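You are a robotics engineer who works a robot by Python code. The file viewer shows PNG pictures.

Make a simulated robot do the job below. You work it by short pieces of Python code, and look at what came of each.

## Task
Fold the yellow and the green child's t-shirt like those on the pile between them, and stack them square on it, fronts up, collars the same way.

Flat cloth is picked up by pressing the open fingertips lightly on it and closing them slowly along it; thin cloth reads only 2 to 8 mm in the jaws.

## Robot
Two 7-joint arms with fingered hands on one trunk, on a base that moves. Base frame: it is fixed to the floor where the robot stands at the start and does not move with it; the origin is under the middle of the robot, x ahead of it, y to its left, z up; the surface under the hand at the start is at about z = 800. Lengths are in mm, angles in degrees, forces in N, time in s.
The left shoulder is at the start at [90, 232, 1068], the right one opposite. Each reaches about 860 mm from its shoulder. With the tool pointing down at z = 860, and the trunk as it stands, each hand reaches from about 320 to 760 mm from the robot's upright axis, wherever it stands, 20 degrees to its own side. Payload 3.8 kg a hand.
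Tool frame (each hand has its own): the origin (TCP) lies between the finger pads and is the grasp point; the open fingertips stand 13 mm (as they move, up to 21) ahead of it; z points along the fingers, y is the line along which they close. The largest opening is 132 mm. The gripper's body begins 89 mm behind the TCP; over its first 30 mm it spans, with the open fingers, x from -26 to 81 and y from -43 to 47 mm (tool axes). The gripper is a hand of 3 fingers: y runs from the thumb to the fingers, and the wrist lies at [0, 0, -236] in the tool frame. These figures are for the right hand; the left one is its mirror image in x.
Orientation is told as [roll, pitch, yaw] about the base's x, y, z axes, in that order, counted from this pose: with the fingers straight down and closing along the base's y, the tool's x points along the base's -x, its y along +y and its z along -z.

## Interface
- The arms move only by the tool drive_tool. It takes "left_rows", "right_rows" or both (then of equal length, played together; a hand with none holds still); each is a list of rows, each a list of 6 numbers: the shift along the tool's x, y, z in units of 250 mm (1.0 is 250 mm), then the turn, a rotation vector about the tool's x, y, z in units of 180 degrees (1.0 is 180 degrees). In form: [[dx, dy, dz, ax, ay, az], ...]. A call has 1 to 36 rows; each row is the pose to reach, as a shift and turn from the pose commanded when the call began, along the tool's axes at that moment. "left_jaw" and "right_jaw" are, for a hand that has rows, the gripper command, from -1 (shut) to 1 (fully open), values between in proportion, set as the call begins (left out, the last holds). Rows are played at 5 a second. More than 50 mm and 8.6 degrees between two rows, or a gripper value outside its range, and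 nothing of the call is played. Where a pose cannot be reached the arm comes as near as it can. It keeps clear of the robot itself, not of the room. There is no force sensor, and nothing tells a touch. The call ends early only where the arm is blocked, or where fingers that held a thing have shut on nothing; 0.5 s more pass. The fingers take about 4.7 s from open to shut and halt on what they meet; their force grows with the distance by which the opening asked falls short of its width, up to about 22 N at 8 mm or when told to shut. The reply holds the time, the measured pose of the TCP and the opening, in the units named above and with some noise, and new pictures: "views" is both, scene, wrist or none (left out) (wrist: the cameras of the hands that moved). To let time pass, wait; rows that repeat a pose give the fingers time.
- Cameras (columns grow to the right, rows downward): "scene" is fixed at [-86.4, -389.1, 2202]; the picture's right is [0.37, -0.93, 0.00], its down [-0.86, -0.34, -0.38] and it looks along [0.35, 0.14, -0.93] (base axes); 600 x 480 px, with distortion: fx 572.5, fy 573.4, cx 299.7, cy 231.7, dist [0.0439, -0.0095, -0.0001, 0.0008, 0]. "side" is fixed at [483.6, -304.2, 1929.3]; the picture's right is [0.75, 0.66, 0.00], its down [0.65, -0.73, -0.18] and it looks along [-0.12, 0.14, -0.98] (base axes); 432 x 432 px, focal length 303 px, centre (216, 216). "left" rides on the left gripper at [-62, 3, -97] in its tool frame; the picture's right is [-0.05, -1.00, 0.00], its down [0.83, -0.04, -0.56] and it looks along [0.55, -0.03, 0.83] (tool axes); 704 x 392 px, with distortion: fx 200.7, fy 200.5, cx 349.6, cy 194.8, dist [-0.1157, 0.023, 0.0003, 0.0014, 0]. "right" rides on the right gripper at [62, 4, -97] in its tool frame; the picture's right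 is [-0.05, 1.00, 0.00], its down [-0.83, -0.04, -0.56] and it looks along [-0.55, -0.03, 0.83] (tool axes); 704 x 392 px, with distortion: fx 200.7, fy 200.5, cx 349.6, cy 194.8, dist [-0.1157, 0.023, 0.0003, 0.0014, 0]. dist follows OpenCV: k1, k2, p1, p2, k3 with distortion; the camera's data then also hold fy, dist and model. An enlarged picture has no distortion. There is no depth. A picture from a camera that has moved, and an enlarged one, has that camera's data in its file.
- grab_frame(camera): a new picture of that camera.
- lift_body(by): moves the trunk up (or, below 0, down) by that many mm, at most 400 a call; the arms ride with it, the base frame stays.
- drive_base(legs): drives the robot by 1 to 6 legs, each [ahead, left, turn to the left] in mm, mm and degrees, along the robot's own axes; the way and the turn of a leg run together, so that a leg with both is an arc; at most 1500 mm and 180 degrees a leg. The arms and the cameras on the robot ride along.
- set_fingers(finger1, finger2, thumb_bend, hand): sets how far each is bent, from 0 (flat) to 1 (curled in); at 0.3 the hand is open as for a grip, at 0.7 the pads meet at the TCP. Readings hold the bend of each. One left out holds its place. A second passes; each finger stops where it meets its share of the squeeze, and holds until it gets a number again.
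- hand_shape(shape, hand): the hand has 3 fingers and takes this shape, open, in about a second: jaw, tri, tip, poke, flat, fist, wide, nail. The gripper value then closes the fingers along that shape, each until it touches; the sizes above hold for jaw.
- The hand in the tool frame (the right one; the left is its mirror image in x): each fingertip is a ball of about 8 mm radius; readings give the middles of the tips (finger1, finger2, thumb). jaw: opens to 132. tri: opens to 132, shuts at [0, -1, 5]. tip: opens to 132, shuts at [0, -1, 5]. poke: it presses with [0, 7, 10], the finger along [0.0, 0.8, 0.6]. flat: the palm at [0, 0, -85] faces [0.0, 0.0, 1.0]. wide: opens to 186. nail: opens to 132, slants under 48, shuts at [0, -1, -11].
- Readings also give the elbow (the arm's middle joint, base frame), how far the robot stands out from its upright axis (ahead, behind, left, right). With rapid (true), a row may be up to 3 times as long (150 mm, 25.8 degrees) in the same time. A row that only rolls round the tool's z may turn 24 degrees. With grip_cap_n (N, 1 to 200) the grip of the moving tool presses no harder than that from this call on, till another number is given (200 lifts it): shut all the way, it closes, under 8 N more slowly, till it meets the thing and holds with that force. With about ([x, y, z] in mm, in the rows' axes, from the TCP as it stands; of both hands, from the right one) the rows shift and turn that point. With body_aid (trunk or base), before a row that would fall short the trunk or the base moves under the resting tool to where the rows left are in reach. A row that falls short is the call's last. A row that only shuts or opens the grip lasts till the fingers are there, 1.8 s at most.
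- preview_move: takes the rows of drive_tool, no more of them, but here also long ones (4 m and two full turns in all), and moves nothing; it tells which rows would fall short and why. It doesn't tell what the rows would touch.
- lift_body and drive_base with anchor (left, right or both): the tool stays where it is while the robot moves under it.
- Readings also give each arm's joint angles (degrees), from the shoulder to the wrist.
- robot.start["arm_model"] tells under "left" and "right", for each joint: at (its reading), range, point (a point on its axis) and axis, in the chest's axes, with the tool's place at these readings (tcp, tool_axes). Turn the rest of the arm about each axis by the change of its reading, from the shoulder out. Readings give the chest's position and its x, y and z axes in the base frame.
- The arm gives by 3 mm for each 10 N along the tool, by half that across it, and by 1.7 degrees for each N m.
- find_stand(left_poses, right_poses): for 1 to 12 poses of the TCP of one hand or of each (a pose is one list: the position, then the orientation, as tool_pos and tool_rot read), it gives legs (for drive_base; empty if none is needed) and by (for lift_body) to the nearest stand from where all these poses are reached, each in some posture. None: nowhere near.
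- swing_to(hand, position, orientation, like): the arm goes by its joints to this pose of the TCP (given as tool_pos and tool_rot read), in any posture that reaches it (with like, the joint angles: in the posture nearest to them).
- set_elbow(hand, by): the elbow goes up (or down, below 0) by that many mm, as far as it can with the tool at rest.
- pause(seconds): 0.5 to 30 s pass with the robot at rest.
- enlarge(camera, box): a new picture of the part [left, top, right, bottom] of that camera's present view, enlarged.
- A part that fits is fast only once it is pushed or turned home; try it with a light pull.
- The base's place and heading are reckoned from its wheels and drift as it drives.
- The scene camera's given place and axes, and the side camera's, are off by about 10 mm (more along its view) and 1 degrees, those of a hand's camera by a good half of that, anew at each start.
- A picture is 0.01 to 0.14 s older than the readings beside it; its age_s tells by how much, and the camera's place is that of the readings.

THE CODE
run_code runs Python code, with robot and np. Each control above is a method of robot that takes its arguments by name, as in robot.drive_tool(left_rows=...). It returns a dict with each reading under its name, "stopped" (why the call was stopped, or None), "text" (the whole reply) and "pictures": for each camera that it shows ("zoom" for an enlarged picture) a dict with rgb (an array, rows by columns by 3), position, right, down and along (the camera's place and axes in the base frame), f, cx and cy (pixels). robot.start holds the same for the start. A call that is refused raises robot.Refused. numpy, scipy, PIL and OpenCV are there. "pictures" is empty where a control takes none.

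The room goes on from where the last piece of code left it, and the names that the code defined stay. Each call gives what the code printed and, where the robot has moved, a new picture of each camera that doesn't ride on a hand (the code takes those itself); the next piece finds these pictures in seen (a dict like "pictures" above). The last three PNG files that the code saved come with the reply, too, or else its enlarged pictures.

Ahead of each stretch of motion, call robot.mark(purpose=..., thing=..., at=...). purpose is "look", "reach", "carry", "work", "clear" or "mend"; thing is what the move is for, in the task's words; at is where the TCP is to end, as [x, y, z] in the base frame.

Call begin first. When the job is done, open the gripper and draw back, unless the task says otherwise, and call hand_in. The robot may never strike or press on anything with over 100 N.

Request:
begin()

```text
The code runs in /workdir/runs/start0.
time_s: 0.0
left_tool_pos: [418.6, 235.7, 1036.8]
left_tool_rot: [0.1, 0.1, 0.4]
left_grip_width: 131.8
left_shape: jaw
left_bend: [0.3, 0.3, 0.3]
left_fingertips: [[-12.2, 74.0, 5.2], [11.7, 74.3, 5.1], [0.4, -75.5, 4.8]]
left_joint angles: [150.8, 86.7, -91.4, 114.1, -58.0, 98.9, -30.1]
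left_elbow: [248.8, 474.0, 1211.9]
right_tool_pos: [337.1, -153.7, 1037.3]
right_tool_rot: [-0.2, 0.5, -0.3]
right_grip_width: 131.8
right_shape: jaw
right_bend: [0.3, 0.3, 0.3]
right_fingertips: [[11.8, 74.7, 4.7], [-11.5, 73.4, 5.2], [-0.4, -75.2, 3.8]]
right_joint angles: [145.6, 78.0, -73.9, 126.5, 129.4, -97.3, -5.8]
right_elbow: [284.8, -442.1, 1218.9]
trunk travel left (down, up): [-352.0, 130.0]
robot x, y, heading: [-2.1, -2.6, -0.0]
stands out: [510.0, 280.0, 540.0, 500.0]
chest position: [46.5, -0.2, 1050.5]
chest axes: [[0.8751, 0.0, -0.484], [0.0, 1.0, 0.0], [0.484, 0.0, 0.8751]]
at 0 s; pictures: scene, side
```

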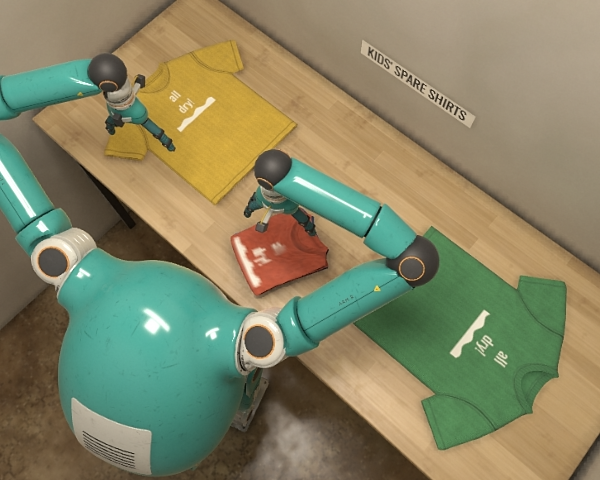

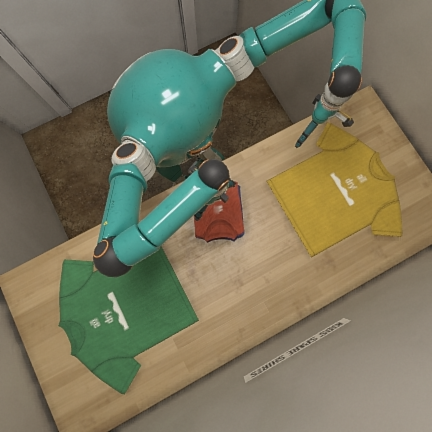

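```python
print(robot.start.keys())
print(robot.start['text'])
for k,v in robot.start['pictures'].items():
    print(k,{a:b for a,b in v.items() if a!='rgb'})
print(robot.start['arm_model'])
r=robot.enlarge(camera='scene',box=[210,190,350,310])
r2=robot.enlarge(camera='side',box=[175,165,265,255])
for k,v in r['pictures'].items():
    print(k,{a:(b if a!='rgb' else b.shape) for a,b in v.items()})
```

```text
dict_keys(['stopped', 'text', 'time_s', 'left_tool_pos', 'left_tool_rot', 'left_grip_width', 'left_shape', 'left_bend', 'left_fingertips', 'left_joint angles', 'left_elbow', 'right_tool_pos', 'right_tool_rot', 'right_grip_width', 'right_shape', 'right_bend', 'right_fingertips', 'right_joint angles', 'right_elbow', 'trunk travel left (down, up)', 'robot x, y, heading', 'stands out', 'chest position', 'chest axes', 'pictures', 'arm_model'])
time_s: 0.0
left_tool_pos: [418.6, 235.7, 1036.8]
left_tool_rot: [0.1, 0.1, 0.4]
left_grip_width: 131.8
left_shape: jaw
left_bend: [0.3, 0.3, 0.3]
left_fingertips: [[-12.2, 74.0, 5.2], [11.7, 74.3, 5.1], [0.4, -75.5, 4.8]]
left_joint angles: [150.8, 86.7, -91.4, 114.1, -58.0, 98.9, -30.1]
left_elbow: [248.8, 474.0, 1211.9]
right_tool_pos: [337.1, -153.7, 1037.3]
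right_tool_rot: [-0.2, 0.5, -0.3]
right_grip_width: 131.8
right_shape: jaw
right_bend: [0.3, 0.3, 0.3]
right_fingertips: [[11.8, 74.7, 4.7], [-11.5, 73.4, 5.2], [-0.4, -75.2, 3.8]]
right_joint angles: [145.6, 78.0, -73.9, 126.5, 129.4, -97.3, -5.8]
right_elbow: [284.8, -442.1, 1218.9]
trunk travel left (down, up): [-352.0, 130.0]
robot x, y, heading: [-2.1, -2.6, -0.0]
stands out: [510.0, 280.0, 540.0, 500.0]
chest position: [46.5, -0.2, 1050.5]
chest axes: [[0.8751, 0.0, -0.484], [0.0, 1.0, 0.0], [0.484, 0.0, 0.8751]]
scene {'position': array([ -86.4, -389.1, 2202. ]), 'right': array([ 0.3713, -0.9285,  0.    ]), 'down': array([-0.8603, -0.3441, -0.3762]), 'along': array([ 0.3493,  0.1397, -0.9265]), 'f': 572.5, 'cx': 299.7, 'cy': 231.7, 'fy': 573.4, 'dist': array([ 0.0439, -0.0095, -0.0001,  0.0008,  0.    ]), 'model': 'radial', 'age_s': 0.076}
right {'position': array([ 275.3, -149.1, 1135.4]), 'right': array([ 0.0574,  0.9984, -0.0034]), 'down': array([ 0.8354, -0.0462,  0.5477]), 'along': array([ 0.5467, -0.0343, -0.8366]), 'f': 200.7, 'cx': 349.6, 'cy': 194.8, 'fy': 200.5, 'dist': array([-0.1157,  0.023 ,  0.0003,  0.0014,  0.    ]), 'model': 'radial', 'age_s': 0.076}
left {'position': array([ 480.2,  239.3, 1134.3]), 'right': array([ 0.0586, -0.9983, -0.0024]), 'down': array([-0.8286, -0.0499,  0.5577]), 'along': array([-0.5569, -0.0307, -0.8301]), 'f': 200.7, 'cx': 349.6, 'cy': 194.8, 'fy': 200.5, 'dist': array([-0.1157,  0.023 ,  0.0003,  0.0014,  0.    ]), 'model': 'radial', 'age_s': 0.1}
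side {'position': array([ 483.6, -304.2, 1929.3]), 'right': array([0.7477, 0.664 , 0.    ]), 'down': array([ 0.6526, -0.735 , -0.1841]), 'along': array([-0.1223,  0.1377, -0.9829]), 'f': 303.0, 'cx': 216.0, 'cy': 216.0, 'age_s': 0.101}
{'left': {'at': [150.8, 86.67, -91.35, 114.07, -58.01, 98.9, -30.14], 'range': [[-66.0, 170.0], [-23.0, 147.0], [-147.0, 147.0], [2.0, 144.0], [-164.0, 164.0], [-115.0, 115.0], [-172.0, 172.0]], 'point': [[20.0, 173.9, 0.0], [30.0, 231.6, 36.5], [46.5, 309.4, 91.5], [99.2, 474.0, 239.7], [144.4, 407.8, 298.9], [218.5, 235.5, 375.1], [245.0, 235.6, 326.9]], 'axis': [[0.0, -0.9553, -0.2955], [-0.8729, -0.1442, 0.466], [-0.171, -0.8043, -0.5691], [0.8619, 0.1577, -0.4819], [-0.3661, 0.8511, -0.3763], [0.7541, 0.5083, 0.4159], [-0.4821, -0.0017, 0.8761]], 'slides': [False, False, False, False, False, False, False], 'tcp': [332.5, 235.9, 168.0], 'tool_axes': [[-0.8761, -0.0072, -0.4821], [-0.0071, 1.0, -0.002], [0.4821, 0.0017, -0.8761]]}, 'right': {'at': [145.58, 77.98, -73.87, 126.47, 129.42, -97.31, -5.76], 'range': [[-66.0, 170.0], [-23.0, 147.0], [-147.0, 147.0], [2.0, 144.0], [-164.0, 164.0], [-115.0, 115.0], [-172.0, 172.0]], 'point': [[20.0, -173.9, 0.0], [31.5, -231.9, 35.6], [58.2, -301.1, 97.7], [127.7, -441.7, 262.6], [141.7, -352.5, 304.8], [148.3, -152.8, 336.9], [174.6, -153.0, 288.6]], 'axis': [[0.0, -0.9553, 0.2955], [0.8249, -0.167, -0.54], [0.2758, -0.7149, 0.6425], [-0.9295, -0.0282, 0.3677], [0.0328, 0.9868, 0.1587], [0.874, -0.1053, 0.4744], [0.4768, -0.0034, -0.879]], 'slides': [False, False, False, False, False, False, False], 'tcp': [261.0, -153.6, 129.2], 'tool_axes': [[-0.879, 0.005, -0.4768], [0.006, 1.0, -0.0006], [0.4768, -0.0034, -0.879]]}}
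zoom {'position': array([ -86.4, -389.1, 2202. ]), 'right': array([ 0.3713, -0.9285,  0.    ]), 'down': array([-0.8603, -0.3441, -0.3762]), 'along': array([ 0.3493,  0.1397, -0.9265]), 'f': 2288.1, 'cx': 378.6, 'cy': 166.4, 'age_s': 0.076, 'rgb': (479, 600, 3)}
at 0 s; pictures: 002_zoom.png, 003_zoom.png
```

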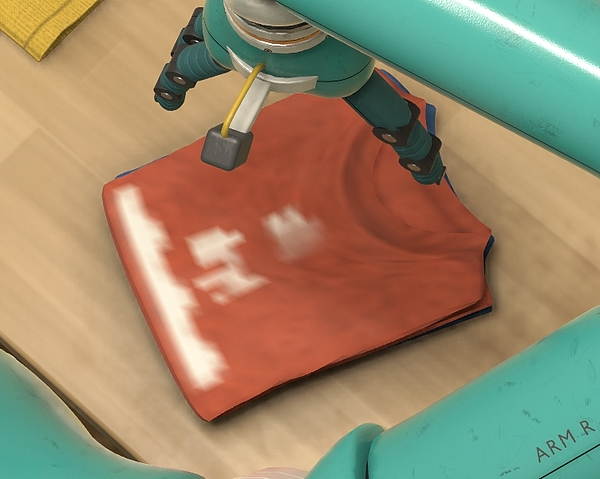

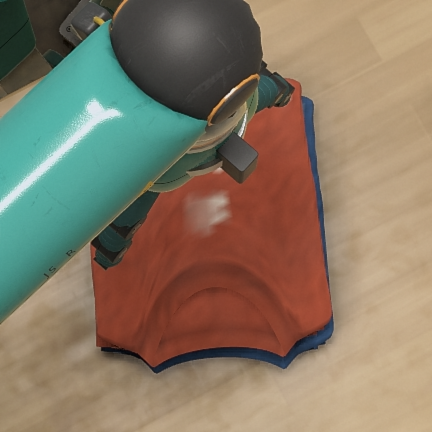

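```python
from PIL import Image, ImageDraw
import cv2
def save(p,name,s=1):
    im=Image.fromarray(p['rgb'] if isinstance(p,dict) else p)
    if s!=1: im=im.resize((int(im.width*s),int(im.height*s)),Image.LANCZOS)
    im.save(name)
S0=robot.start['pictures']
save(S0['right'],'r.png',2); save(S0['left'],'l.png',2)
def ray(p,u,v):
    f=p['f']; fy=p.get('fy',f)
    if 'dist' in p and p['dist'] is not None:
        K=np.array([[f,0,p['cx']],[0,fy,p['cy']],[0,0,1.]])
        x,y=cv2.undistortPointsIter(np.array([[[u,v]]],float),K,np.array(p['dist'],float),None,None,(3,100,1e-9))[0,0]
    else:
        x,y=(u-p['cx'])/f,(v-p['cy'])/fy
    return np.array(p['right'])*x+np.array(p['down'])*y+np.array(p['along'])
def hit(p,u,v,z=800):
    d=ray(p,u,v); o=np.array(p['position'],float)
    return o+d*(z-o[2])/d[2]
def proj(p,P):
    P=np.atleast_2d(np.array(P,float))-np.array(p['position'],float)
    X=P@np.array(p['right']);Y=P@np.array(p['down']);Z=P@np.array(p['along'])
    Z=np.where(Z<1e-3,1e-3,Z)
    x=X/Z;y=Y/Z
    if 'dist' in p and p['dist'] is not None:
        k1,k2,p1,p2,k3=p['dist']; r2=x*x+y*y
        r2=np.minimum(r2,100)
        a=1+k1*r2+k2*r2*r2+k3*r2**3
        x,y=x*a+2*p1*x*y+p2*(r2+2*x*x), y*a+p1*(r2+2*y*y)+2*p2*x*y
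    return np.stack([p['cx']+p['f']*x,p['cy']+p.get('fy',p['f'])*y],1)
def ortho(p,x0,x1,y0,y1,z=800,s=1.0,grid=50,name=None,pts=None):
    # picture: up = +x, left = +y
    H=int((x1-x0)*s);W=int((y1-y0)*s)
    yy,xx=np.meshgrid(y1-(np.arange(W)+.5)/s, x1-(np.arange(H)+.5)/s)
    uv=proj(p,np.stack([xx.ravel(),yy.ravel(),np.full(xx.size,z)],1)).astype(np.float32)
    im=cv2.remap(p['rgb'],uv[:,0].reshape(H,W),uv[:,1].reshape(H,W),cv2.INTER_CUBIC)
    im=Image.fromarray(im); d=ImageDraw.Draw(im,'RGBA')
    if grid:
        for x in range(int(np.ceil(x0/grid))*grid,int(x1),grid):
            d.line([(0,(x1-x)*s),(W,(x1-x)*s)],fill=(0,0,255,50)); d.text((2,(x1-x)*s),str(x),fill=(0,0,160,255))
        for y in range(int(np.ceil(y0/grid))*grid,int(y1),grid):
            d.line([((y1-y)*s,0),((y1-y)*s,H)],fill=(0,0,255,50)); d.text(((y1-y)*s+2,2),str(y),fill=(0,0,160,255))
    if pts is not None:
        for q in pts:
            u,v=(y1-q[1])*s,(x1-q[0])*s
            d.ellipse([u-3,v-3,u+3,v+3],outline=(255,0,255,255))
    if name: im.save(name)
    return im
a=ortho(S0['scene'],100,950,-1100,800,s=0.8,grid=100); b=ortho(S0['side'],100,950,-1100,800,s=0.8,grid=100)
c=Image.new('RGB',(a.width,a.height*2)); c.paste(a,(0,0)); c.paste(b,(0,a.height)); c.save('o.png')
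```

```text
at 0 s; pictures: r.png, l.png, o.png
```

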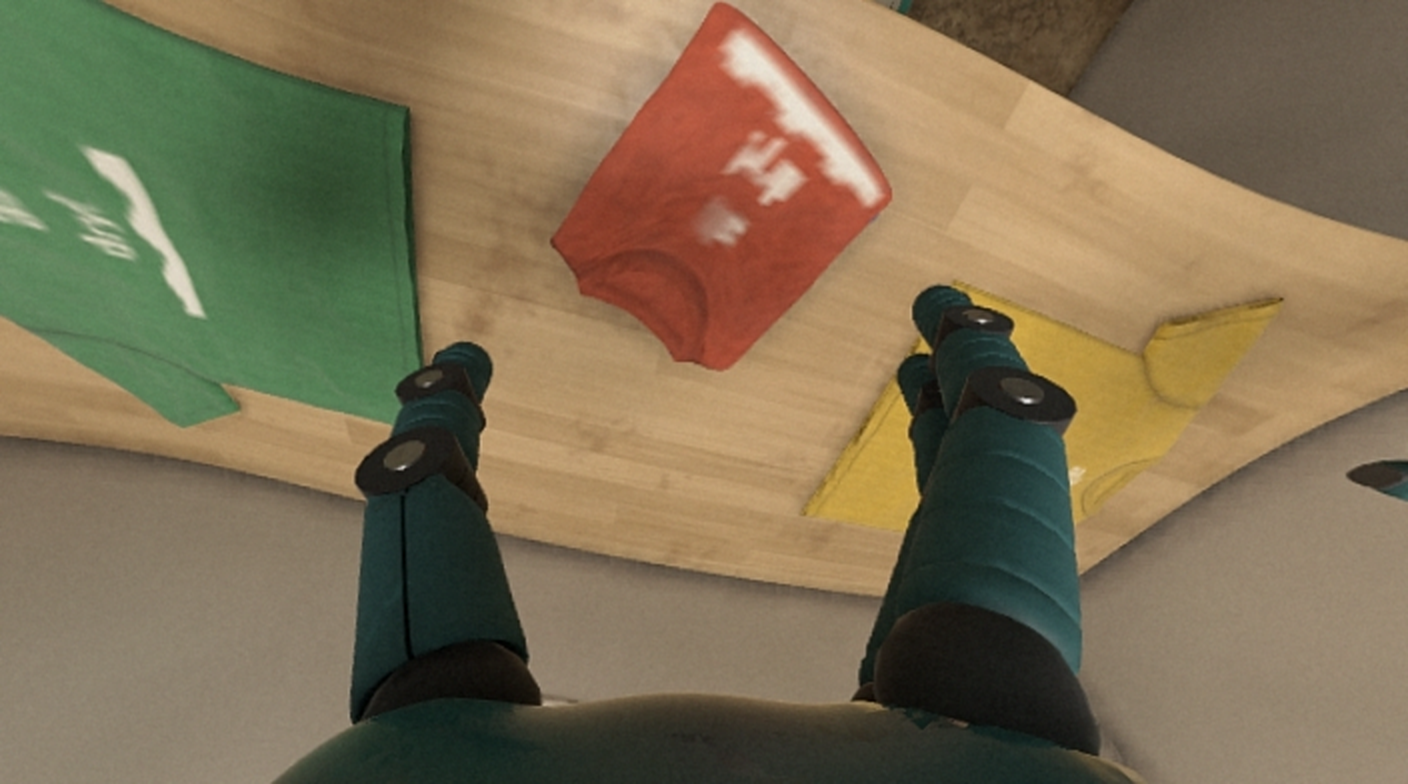

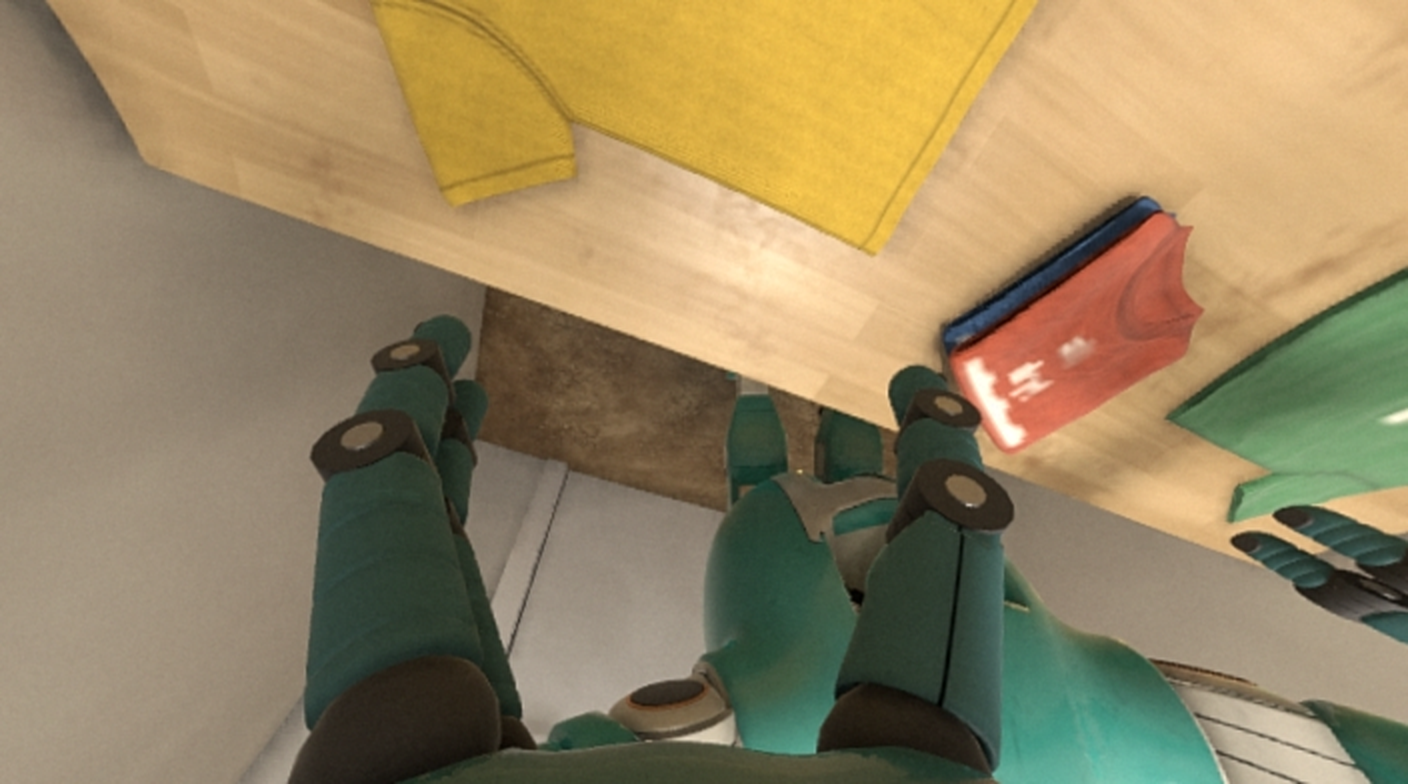

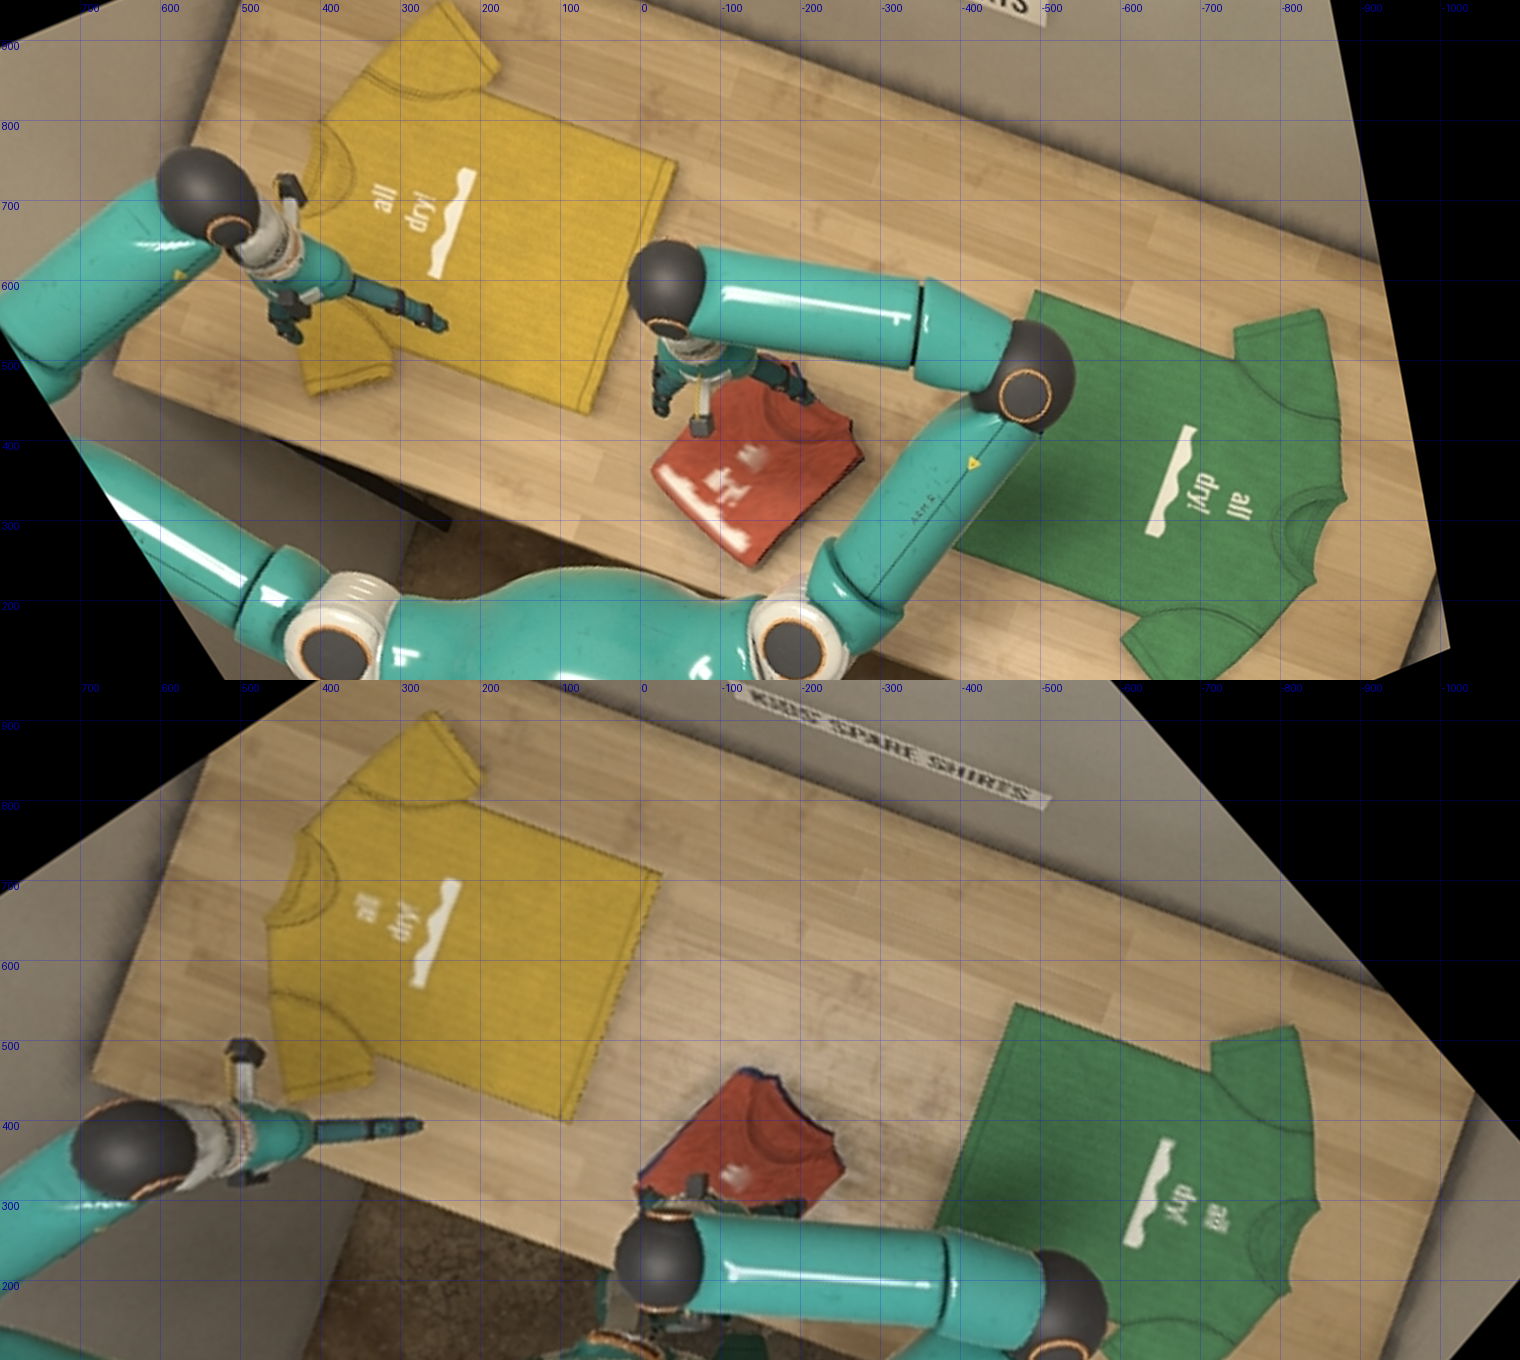

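```python
Z={}
def zoom(cam,box):
    r=robot.enlarge(camera=cam,box=box); return r['pictures']['zoom']
Z['scY']=zoom('scene',[90,25,310,215])
Z['scG']=zoom('scene',[340,215,590,460])
Z['sdY']=zoom('side',[260,115,410,265])
Z['sdG']=zoom('side',[50,245,205,400])
def side_by(l,name):
    ims=[Image.fromarray(x['rgb']) if isinstance(x,dict) else x for x in l]
    c=Image.new('RGB',(sum(i.width for i in ims),max(i.height for i in ims))); x=0
    for i in ims: c.paste(i,(x,0)); x+=i.width
    c.save(name); return c
def up(p,s=2):
    im=Image.fromarray(p['rgb']); return im.resize((im.width*s,im.height*s),Image.LANCZOS)
side_by([up(Z['scY']),up(Z['sdY'])],'a.png'); side_by([up(Z['scG']),up(Z['sdG'])],'b.png')
for k,v in Z.items(): print(k,v['rgb'].shape,v['f'],v['cx'],v['cy'])
```

```text
scY (479, 600, 3) 1452.5 551.5 520.6
scG (479, 600, 3) 1127.8 -9.8 32.7
sdY (432, 432, 3) 872.8 -126.7 290.9
sdG (432, 432, 3) 844.6 462.7 -80.8
at 0 s; pictures: none, as the robot has not moved
```

View /workdir/runs/start0/a.png

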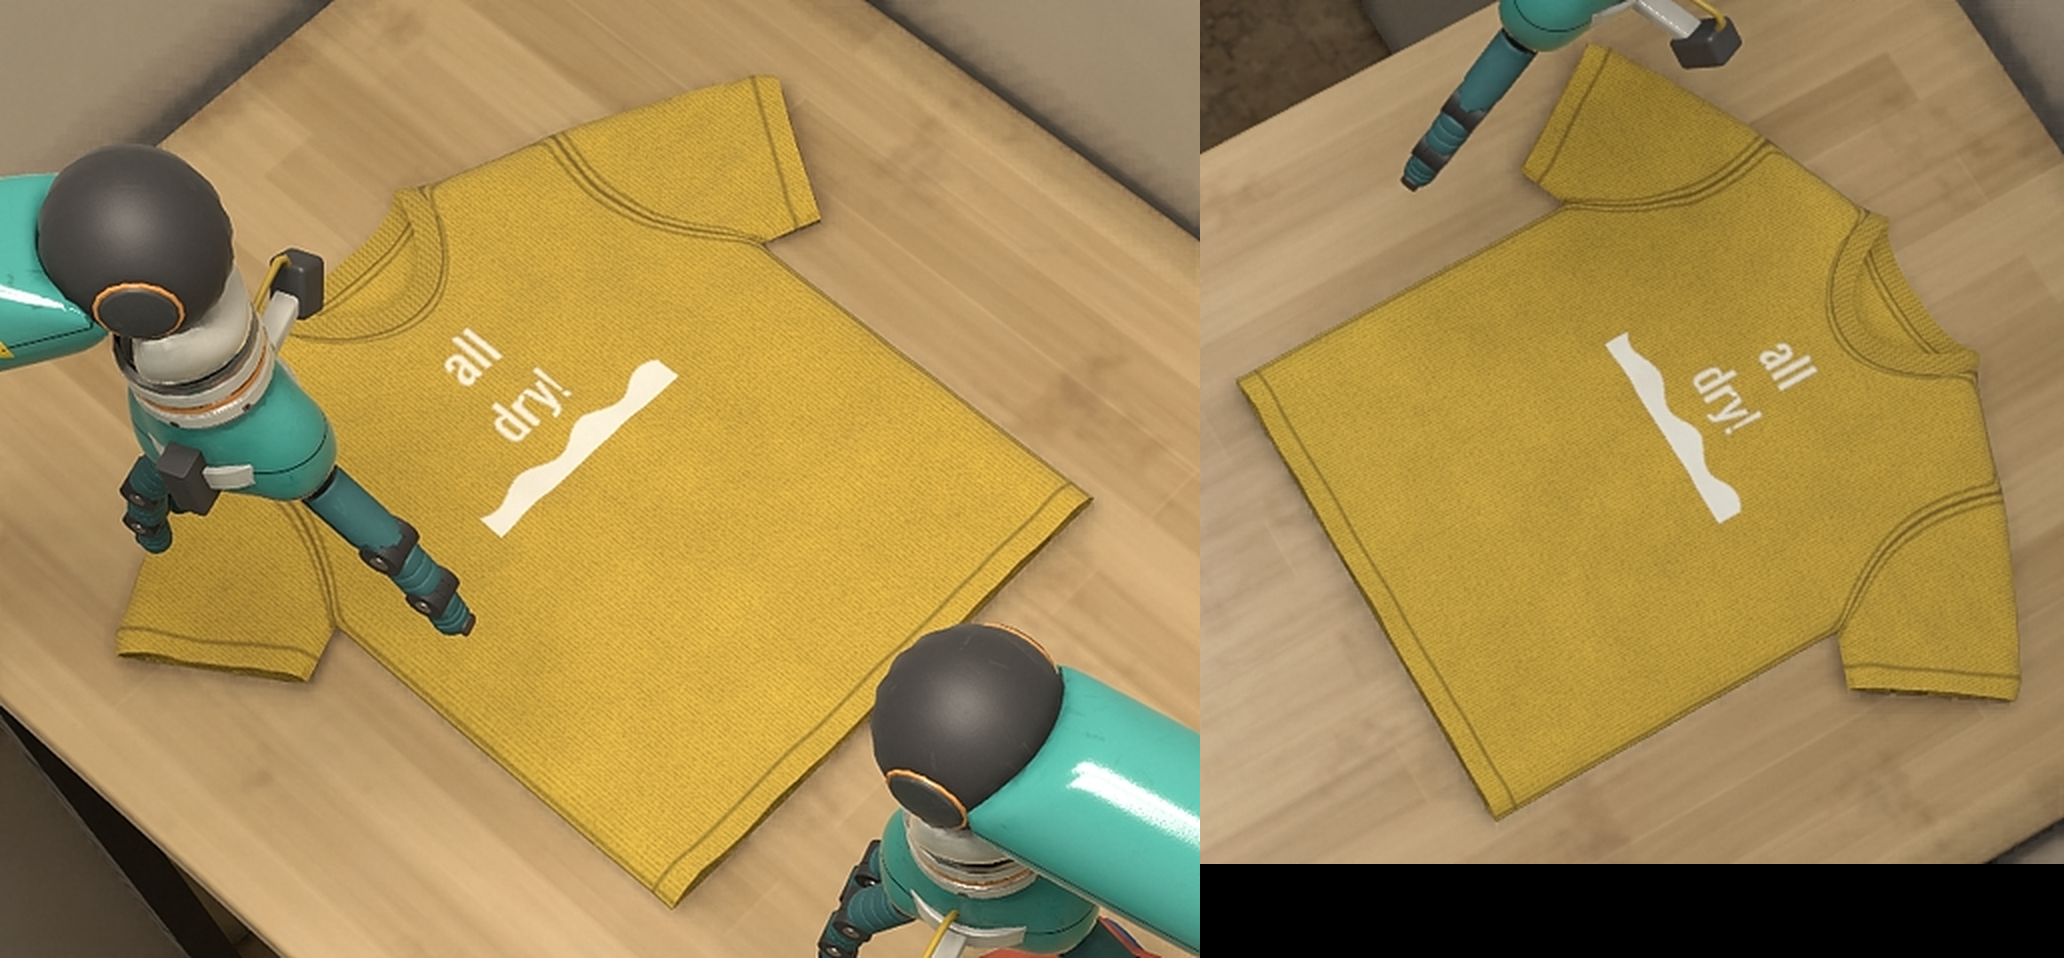

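View /workdir/runs/start0/b.png

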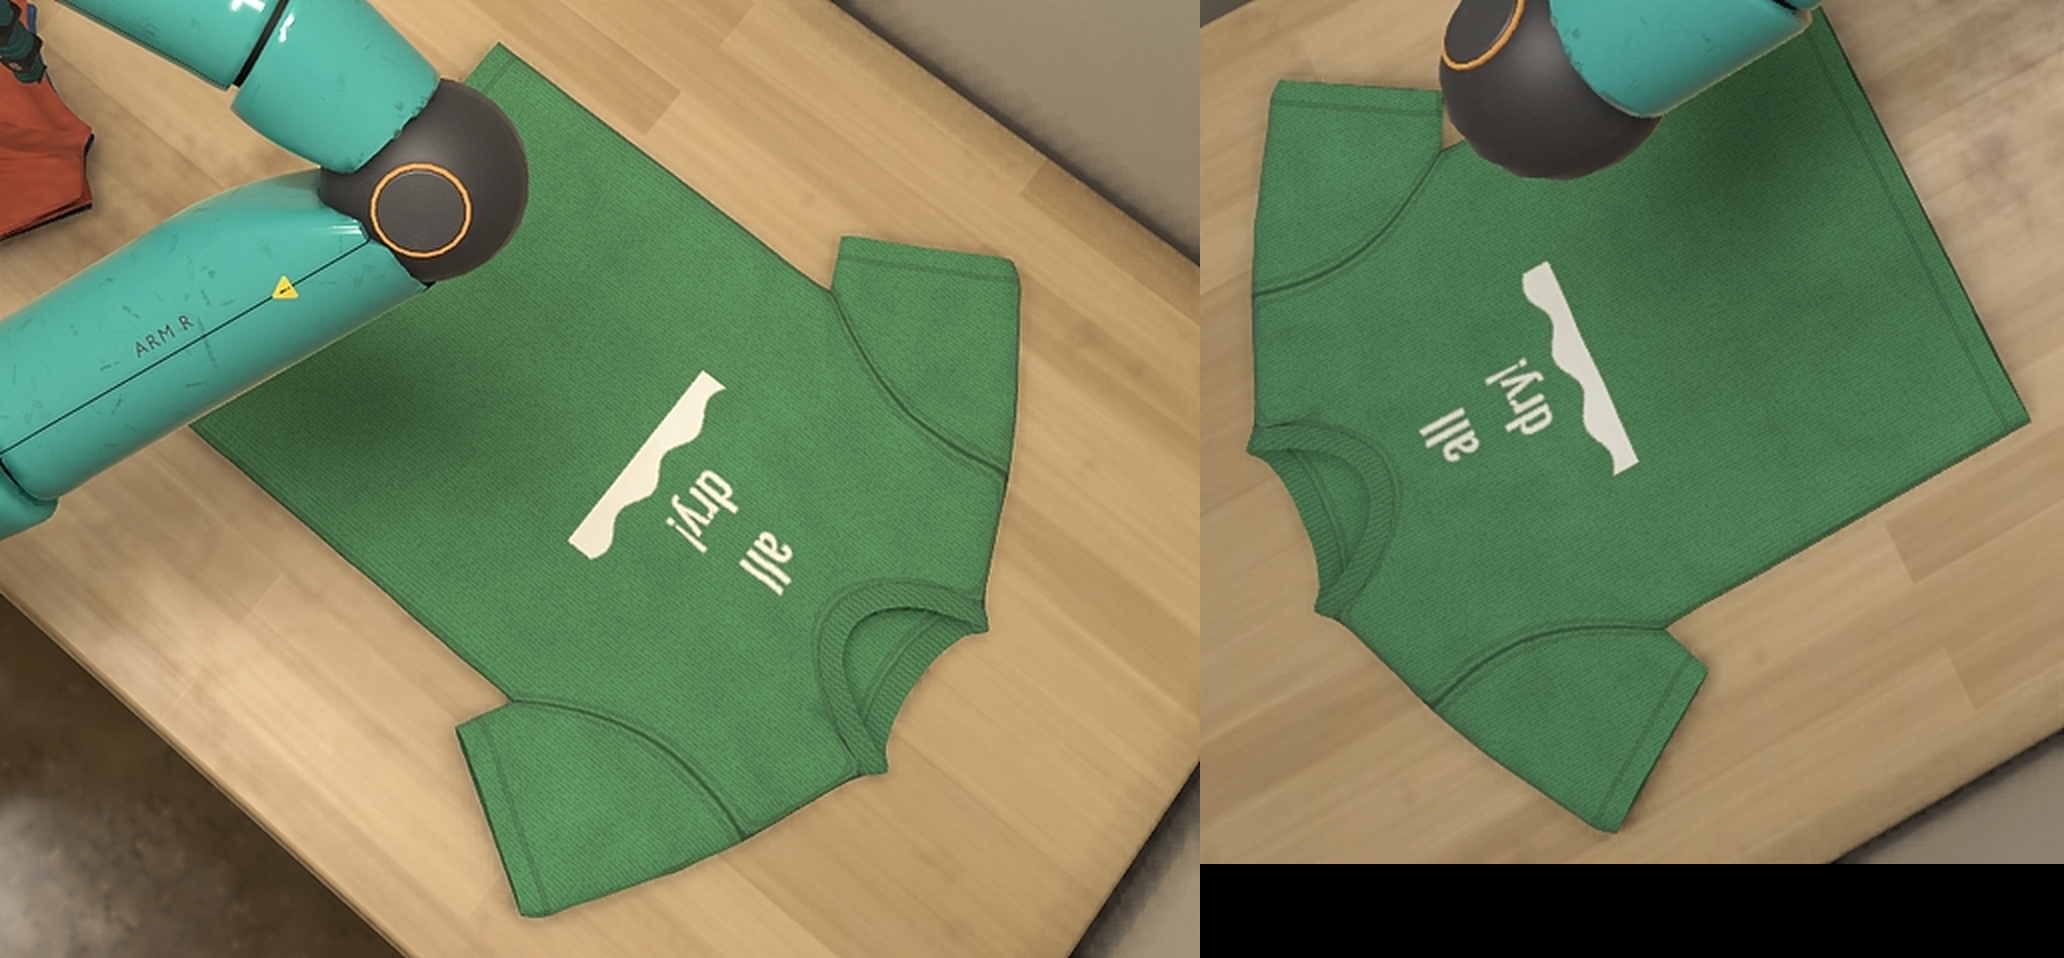

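```python
Z['lP']=zoom('left',[460,85,620,240])
Z['rP']=zoom('right',[260,0,460,200])
Z['scP']=zoom('scene',[225,205,335,305])
Z['sdP']=zoom('side',[185,175,260,250])
side_by([up(Z['lP']),up(Z['scP'])],'a.png'); side_by([up(Z['rP']),up(Z['sdP'])],'b.png')
for k,v in Z.items(): print(k,v['rgb'].shape,v['f'],v['cx'],v['cy'],v['along'])
```

```text
scY (479, 600, 3) 1452.5 551.5 520.6 [ 0.3493  0.1397 -0.9265]
scG (479, 600, 3) 1127.8 -9.8 32.7 [ 0.3493  0.1397 -0.9265]
sdY (432, 432, 3) 872.8 -126.7 290.9 [-0.1223  0.1377 -0.9829]
sdG (432, 432, 3) 844.6 462.7 -80.8 [-0.1223  0.1377 -0.9829]
lP (390, 704, 3) 434.5 -111.9 276.6 [-0.5569 -0.0307 -0.8301]
rP (390, 704, 3) 342.7 332.1 381.2 [ 0.5467 -0.0343 -0.8366]
scP (479, 600, 3) 2746.8 394.3 127.9 [ 0.3493  0.1397 -0.9265]
sdP (432, 432, 3) 1745.5 178.6 236.2 [-0.1223  0.1377 -0.9829]
at 0 s; pictures: none, as the robot has not moved
```

View /workdir/runs/start0/a.png

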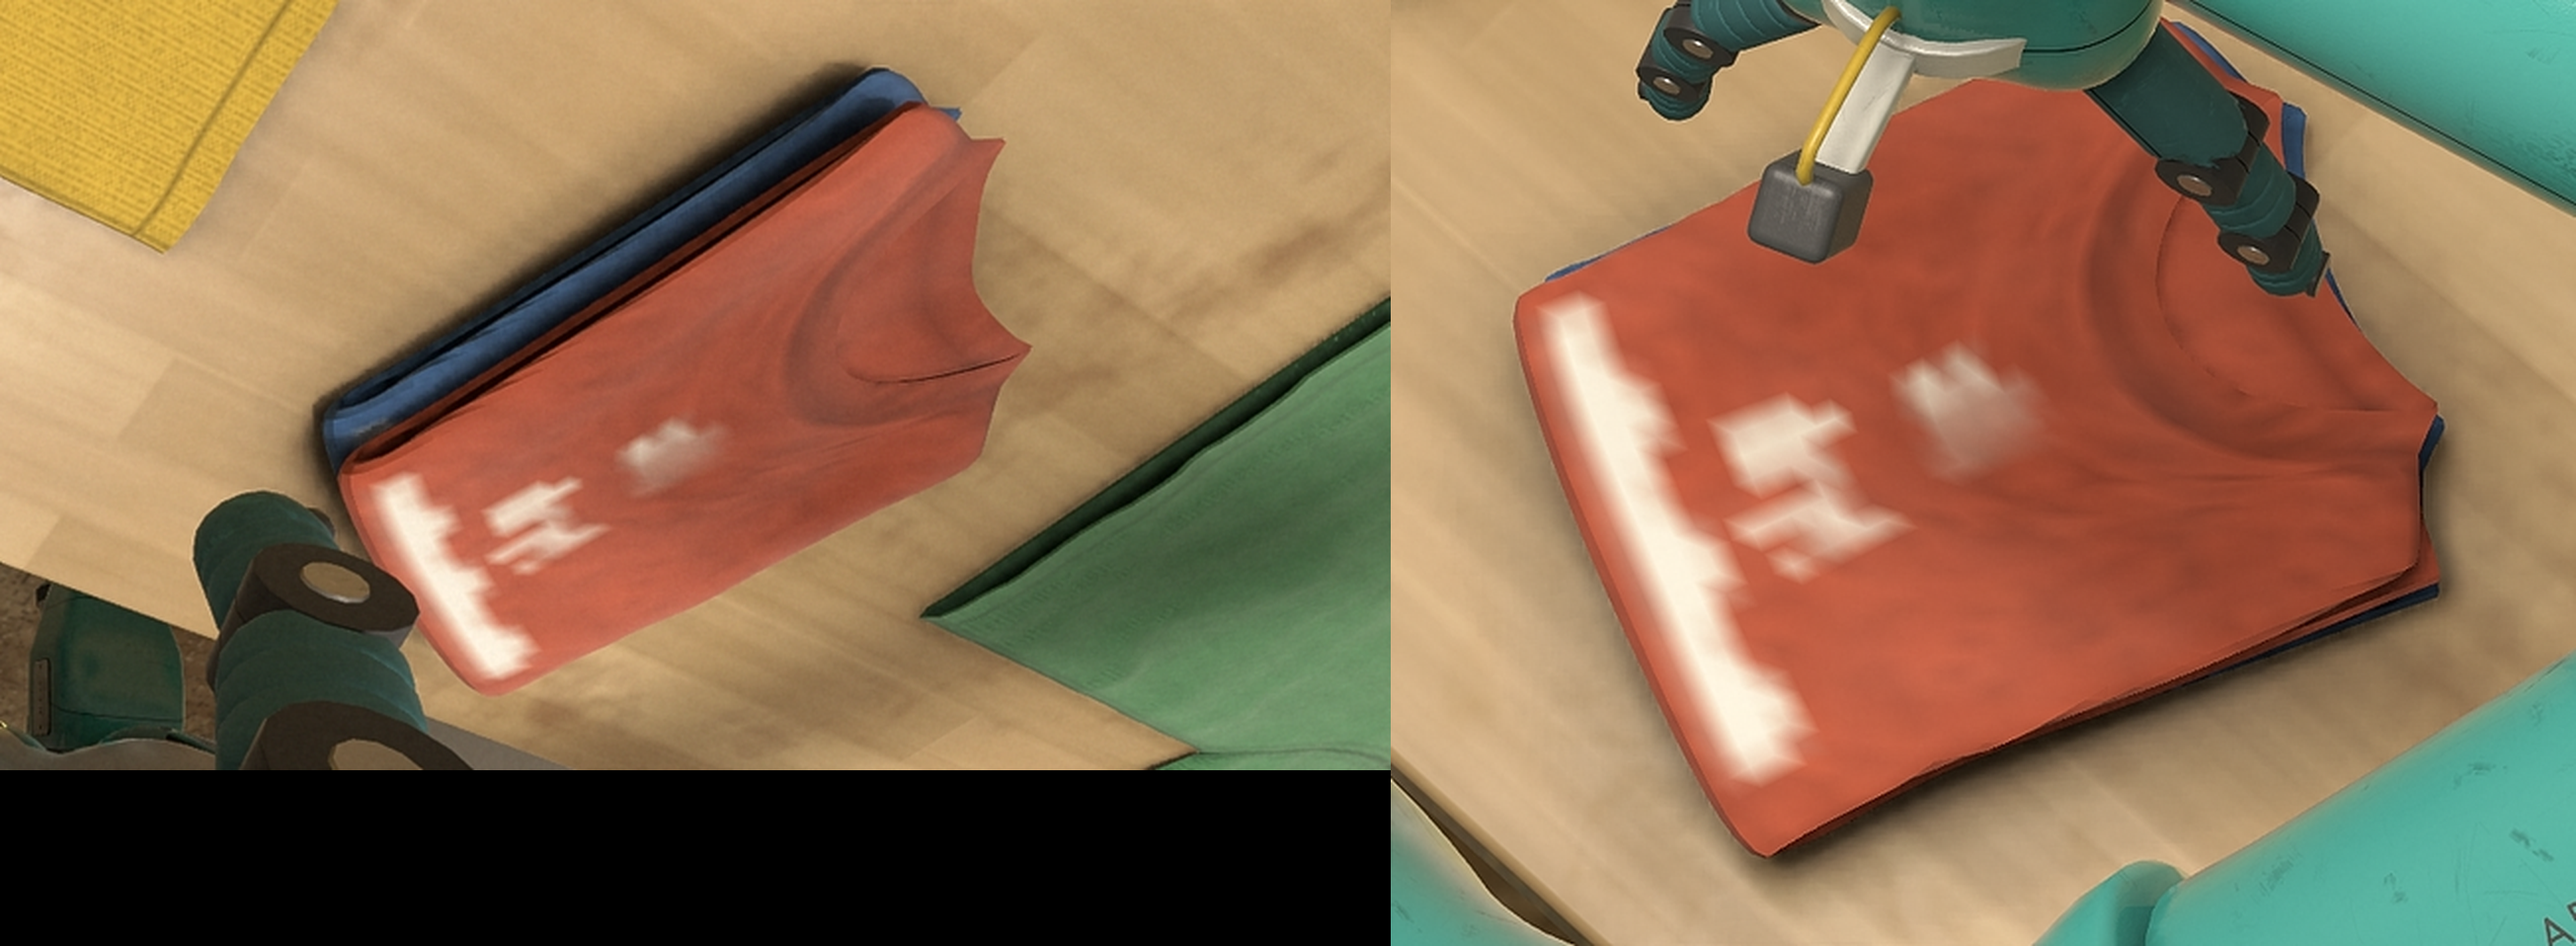

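View /workdir/runs/start0/b.png

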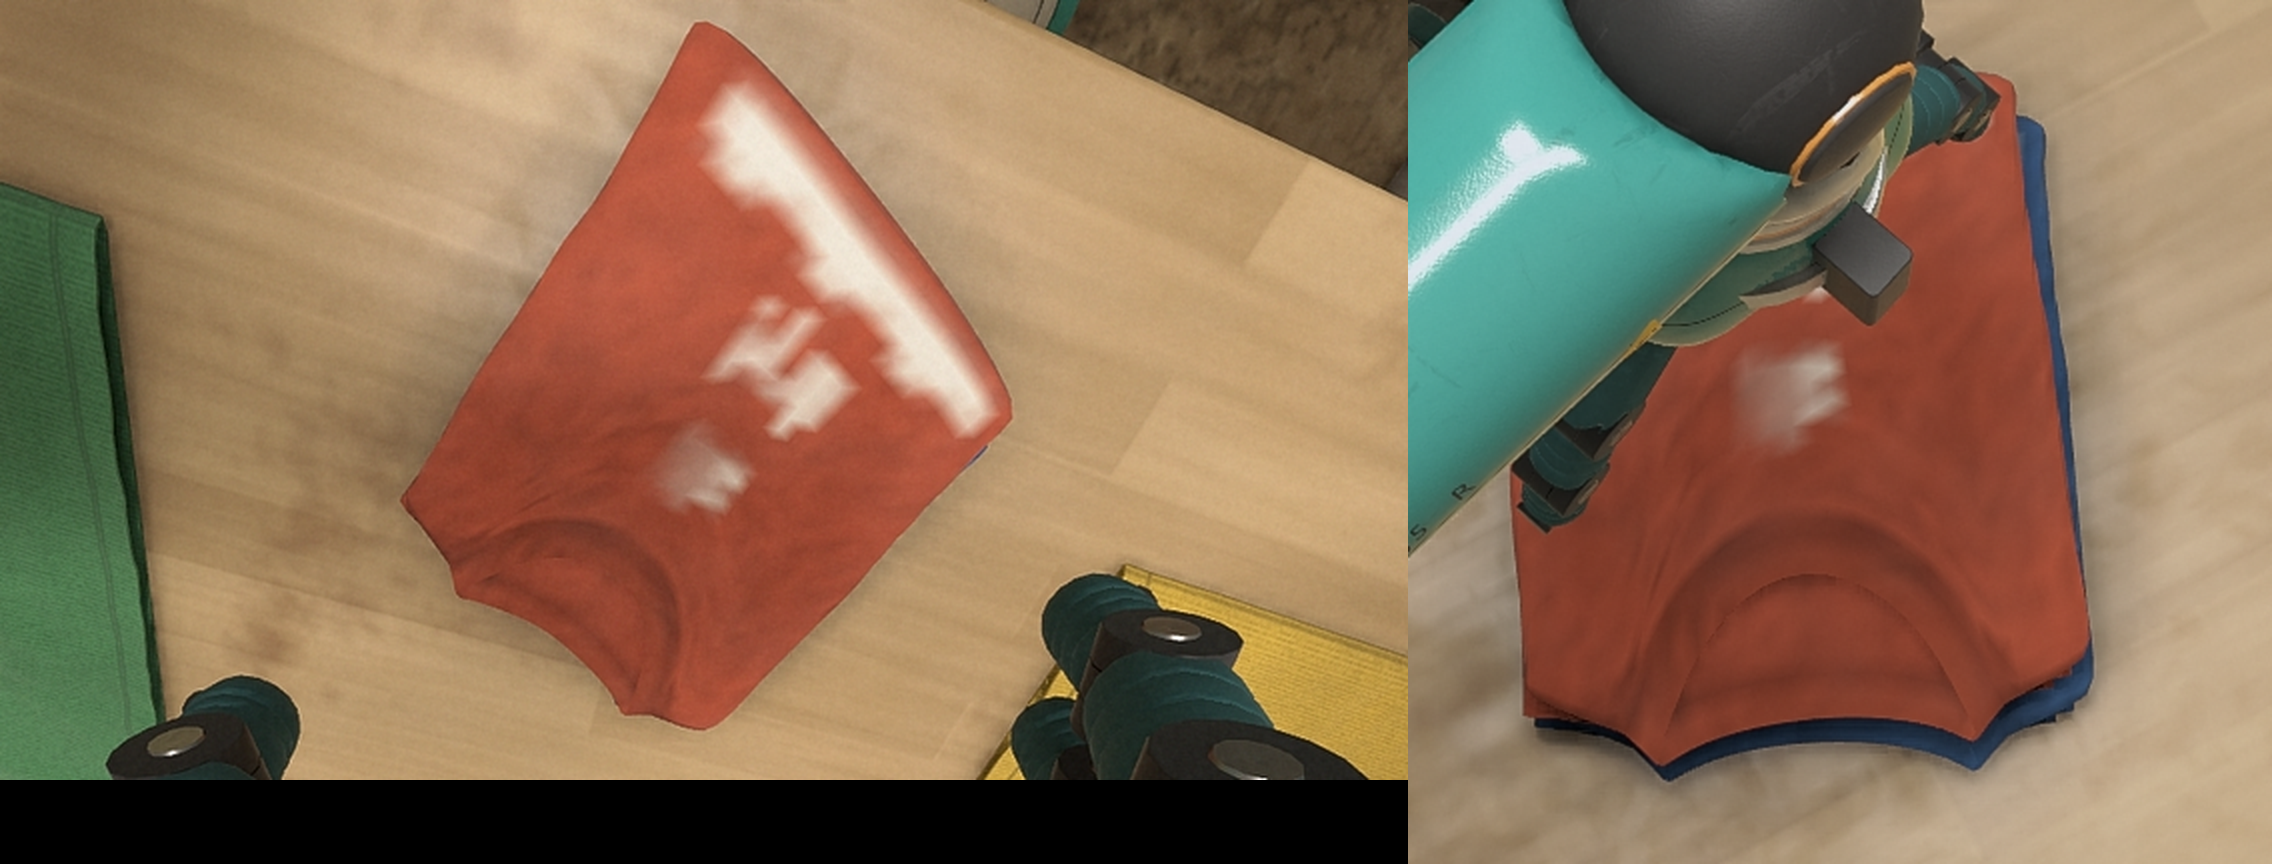

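```python
from scipy.optimize import least_squares
from scipy.spatial.transform import Rotation as Rot
obs=[] # (point, cam, pic, u, v, sigma)
def add(cam,pic,off,s,d,sig=1.0):
    for k,(u,v) in d.items(): obs.append((k,cam,pic,(u-off+.5)/s-.5,(v+.5)/s-.5,sig))
add('scene',Z['scY'],0,2,dict(yHn=(673,908),yHf=(1094,498),yAn=(338,627),yAf=(765,243),ySn1=(308,681),ySn2=(117,655),ySf1=(821,221),ySf2=(778,77),yPn=(501,537),yPf=(678,376),yShf=(556,135)),1.5)
add('side',Z['sdY'],1200,2,dict(yHn=(1237,381),yHf=(1497,820),yAn=(1566,206),yAf=(1838,632),ySn1=(1523,172),ySn2=(1590,43),ySf1=(1848,690),ySf2=(2017,700),yPn=(1606,343),yPf=(1721,523),yShf=(2000,490),yShn=(1768,141)),1.5)
add('scene',Z['scG'],0,2,dict(gHf=(499,42),gAf=(832,291),gAn=(511,699),gSf1=(842,236),gSn1=(456,729),gSf2=(1018,262),gSn2=(524,915),gPf=(703,371),gPn=(569,541),gCf=(988,630),gCn=(887,772),gShf=(1006,475),gShn=(744,839)),1.5)
add('side',Z['sdG'],1200,2,dict(gHf=(2030,421),gAf=(1668,627),gAn=(1443,152),gSf1=(1707,668),gSf2=(1614,832),gSn2=(1277,81),gPf=(1638,462),gPn=(1548,262),gCf=(1315,610),gCn=(1247,450),gShf=(1433,706),gShn=(1253,294)),1.5)
add('right',S0['right'],0,2,dict(gHn=(409,107),yHn=(954,281),yHf=(804,514),ySn2=(1283,298),gPn=(115,154),gPf=(205,316),gSf1=(241,411),gAf=(222,385),yAn=(1143,353)),1.0)
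add('left',S0['left'],0,2,dict(yHn=(876,255),yAn=(574,120),ySn1=(575,178),ySn2=(455,206),gHn=(1168,417),gAn=(1271,472),tL=(147,163)),1.0)
k=2608/2576
add('left',Z['lP'],0,2/k,dict(yHn=(168,252),gHn=(920,615),gAn=(1198,752),rCl=(1004,140),rCr=(1031,347)),1.5)
add('right',Z['rP'],0,2,dict(gHn=(103,216),yHn=(1126,564),rCl=(624,714),rCr=(458,595)),1.5)
add('side',Z['sdP'],1408,2,dict(rCl=(1975,741),rCr=(1664,765)),2)
add('scene',Z['scP'],1408/k,2/k,dict(rCr=(2437,405),rCl=(2280,97)),3)
add('scene',S0['scene'],0,1,dict(tL=(32,119)),1)
add('side',S0['side'],0,1,dict(tL=(371,86)),1)
names=sorted({o[0] for o in obs}); cams=['scene','side','left','right']
def corr(p,c):
    q=dict(p); R=Rot.from_rotvec(np.radians(c[3:6])).as_matrix()
    q['position']=np.array(p['position'])+c[:3]
    for a in('right','down','along'): q[a]=R@np.array(p[a])
    return q
P0=[]
for n in names:
    o=[o for o in obs if o[0]==n][0]; P0.append(hit(o[2],o[3],o[4],803))
def res(x):
    C=x[:24].reshape(4,6); zt=x[24]; P=x[25:].reshape(-1,3); r=[]
    for n,c,p,u,v,s in obs:
        r+=list((proj(corr(p,C[cams.index(c)]),P[names.index(n)])[0]-[u,v])/s)
    r+=list(C[0]/[8,8,12,.7,.7,.7])+list(C[1]/[8,8,12,.7,.7,.7])+list(C[2]/[4,4,4,.5,.5,.5])+list(C[3]/[4,4,4,.5,.5,.5])
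    r.append((zt-800)/6)
    for n,p in zip(names,P):
        if n[0] in 'yg': r.append((p[2]-zt-4)/2)
        if n[0]=='t': r.append((p[2]-zt)/1)
    return np.array(r)
sol=least_squares(res,np.r_[np.zeros(24),800,np.ravel(P0)],loss='soft_l1')
np.set_printoptions(precision=1,suppress=True,linewidth=150)
CC=dict(zip(cams,sol.x[:24].reshape(4,6))); print({k:np.round(v,2).tolist() for k,v in CC.items()},sol.x[24],sol.cost)
PT=dict(zip(names,sol.x[25:].reshape(-1,3)))
for n in names: print(n,PT[n])
r=res(sol.x)[:2*len(obs)].reshape(-1,2)
print([(o[0],o[1],np.round(e,1).tolist()) for o,e in zip(obs,r) if np.abs(e).max()>1.5])
```

```text
{'scene': [-3.26, -4.45, -4.7, 0.96, 1.06, 0.08], 'side': [0.65, 0.16, -0.04, -0.29, -0.02, 0.21], 'left': [0.02, -1.63, 0.29, -0.8, 0.23, -0.32], 'right': [0.58, 3.09, 1.93, 0.36, -0.86, 0.17]} 795.7676884295153 17.986272780591364
gAf [ 464.9 -719.   797.9]
gAn [ 147.3 -606.4  799.1]
gCf [ 291.8 -858.7  799.6]
gCn [ 189.3 -822.1  799.6]
gHf [ 550.3 -474.8  799.8]
gHn [ 237.7 -359.7  799.7]
gPf [ 381.6 -659.4  801.2]
gPn [ 249.3 -611.2  801. ]
gSf1 [ 501.  -717.7  799.8]
gSf2 [ 523.6 -824.4  800.1]
gShf [ 387.8 -848.1  799.7]
gShn [ 121.6 -753.8  799.7]
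gSn1 [ 118.8 -580.5  799.8]
gSn2 [  33.8 -648.3  800.3]
rCl [ 453.7 -175.8  826.5]
rCr [ 385.3 -247.5  827.2]
tL [453.1 681.9 795.7]
yAf [800.1 210.1 799.9]
yAn [484.3 325.6 799.1]
yHf [709.8 -32.7 799.4]
yHn [397.5  79.6 799.1]
yPf [698.8 218.2 799.9]
yPn [566.3 265.7 800.1]
ySf1 [826.9 185.1 799.5]
ySf2 [912.6 251.9 799.7]
yShf [824.4 357.5 800.3]
yShn [559.3 454.7 799.8]
ySn1 [446.5 325.9 799.7]
ySn2 [423.7 430.1 799.9]
[]
at 0 s; pictures: none, as the robot has not moved
```

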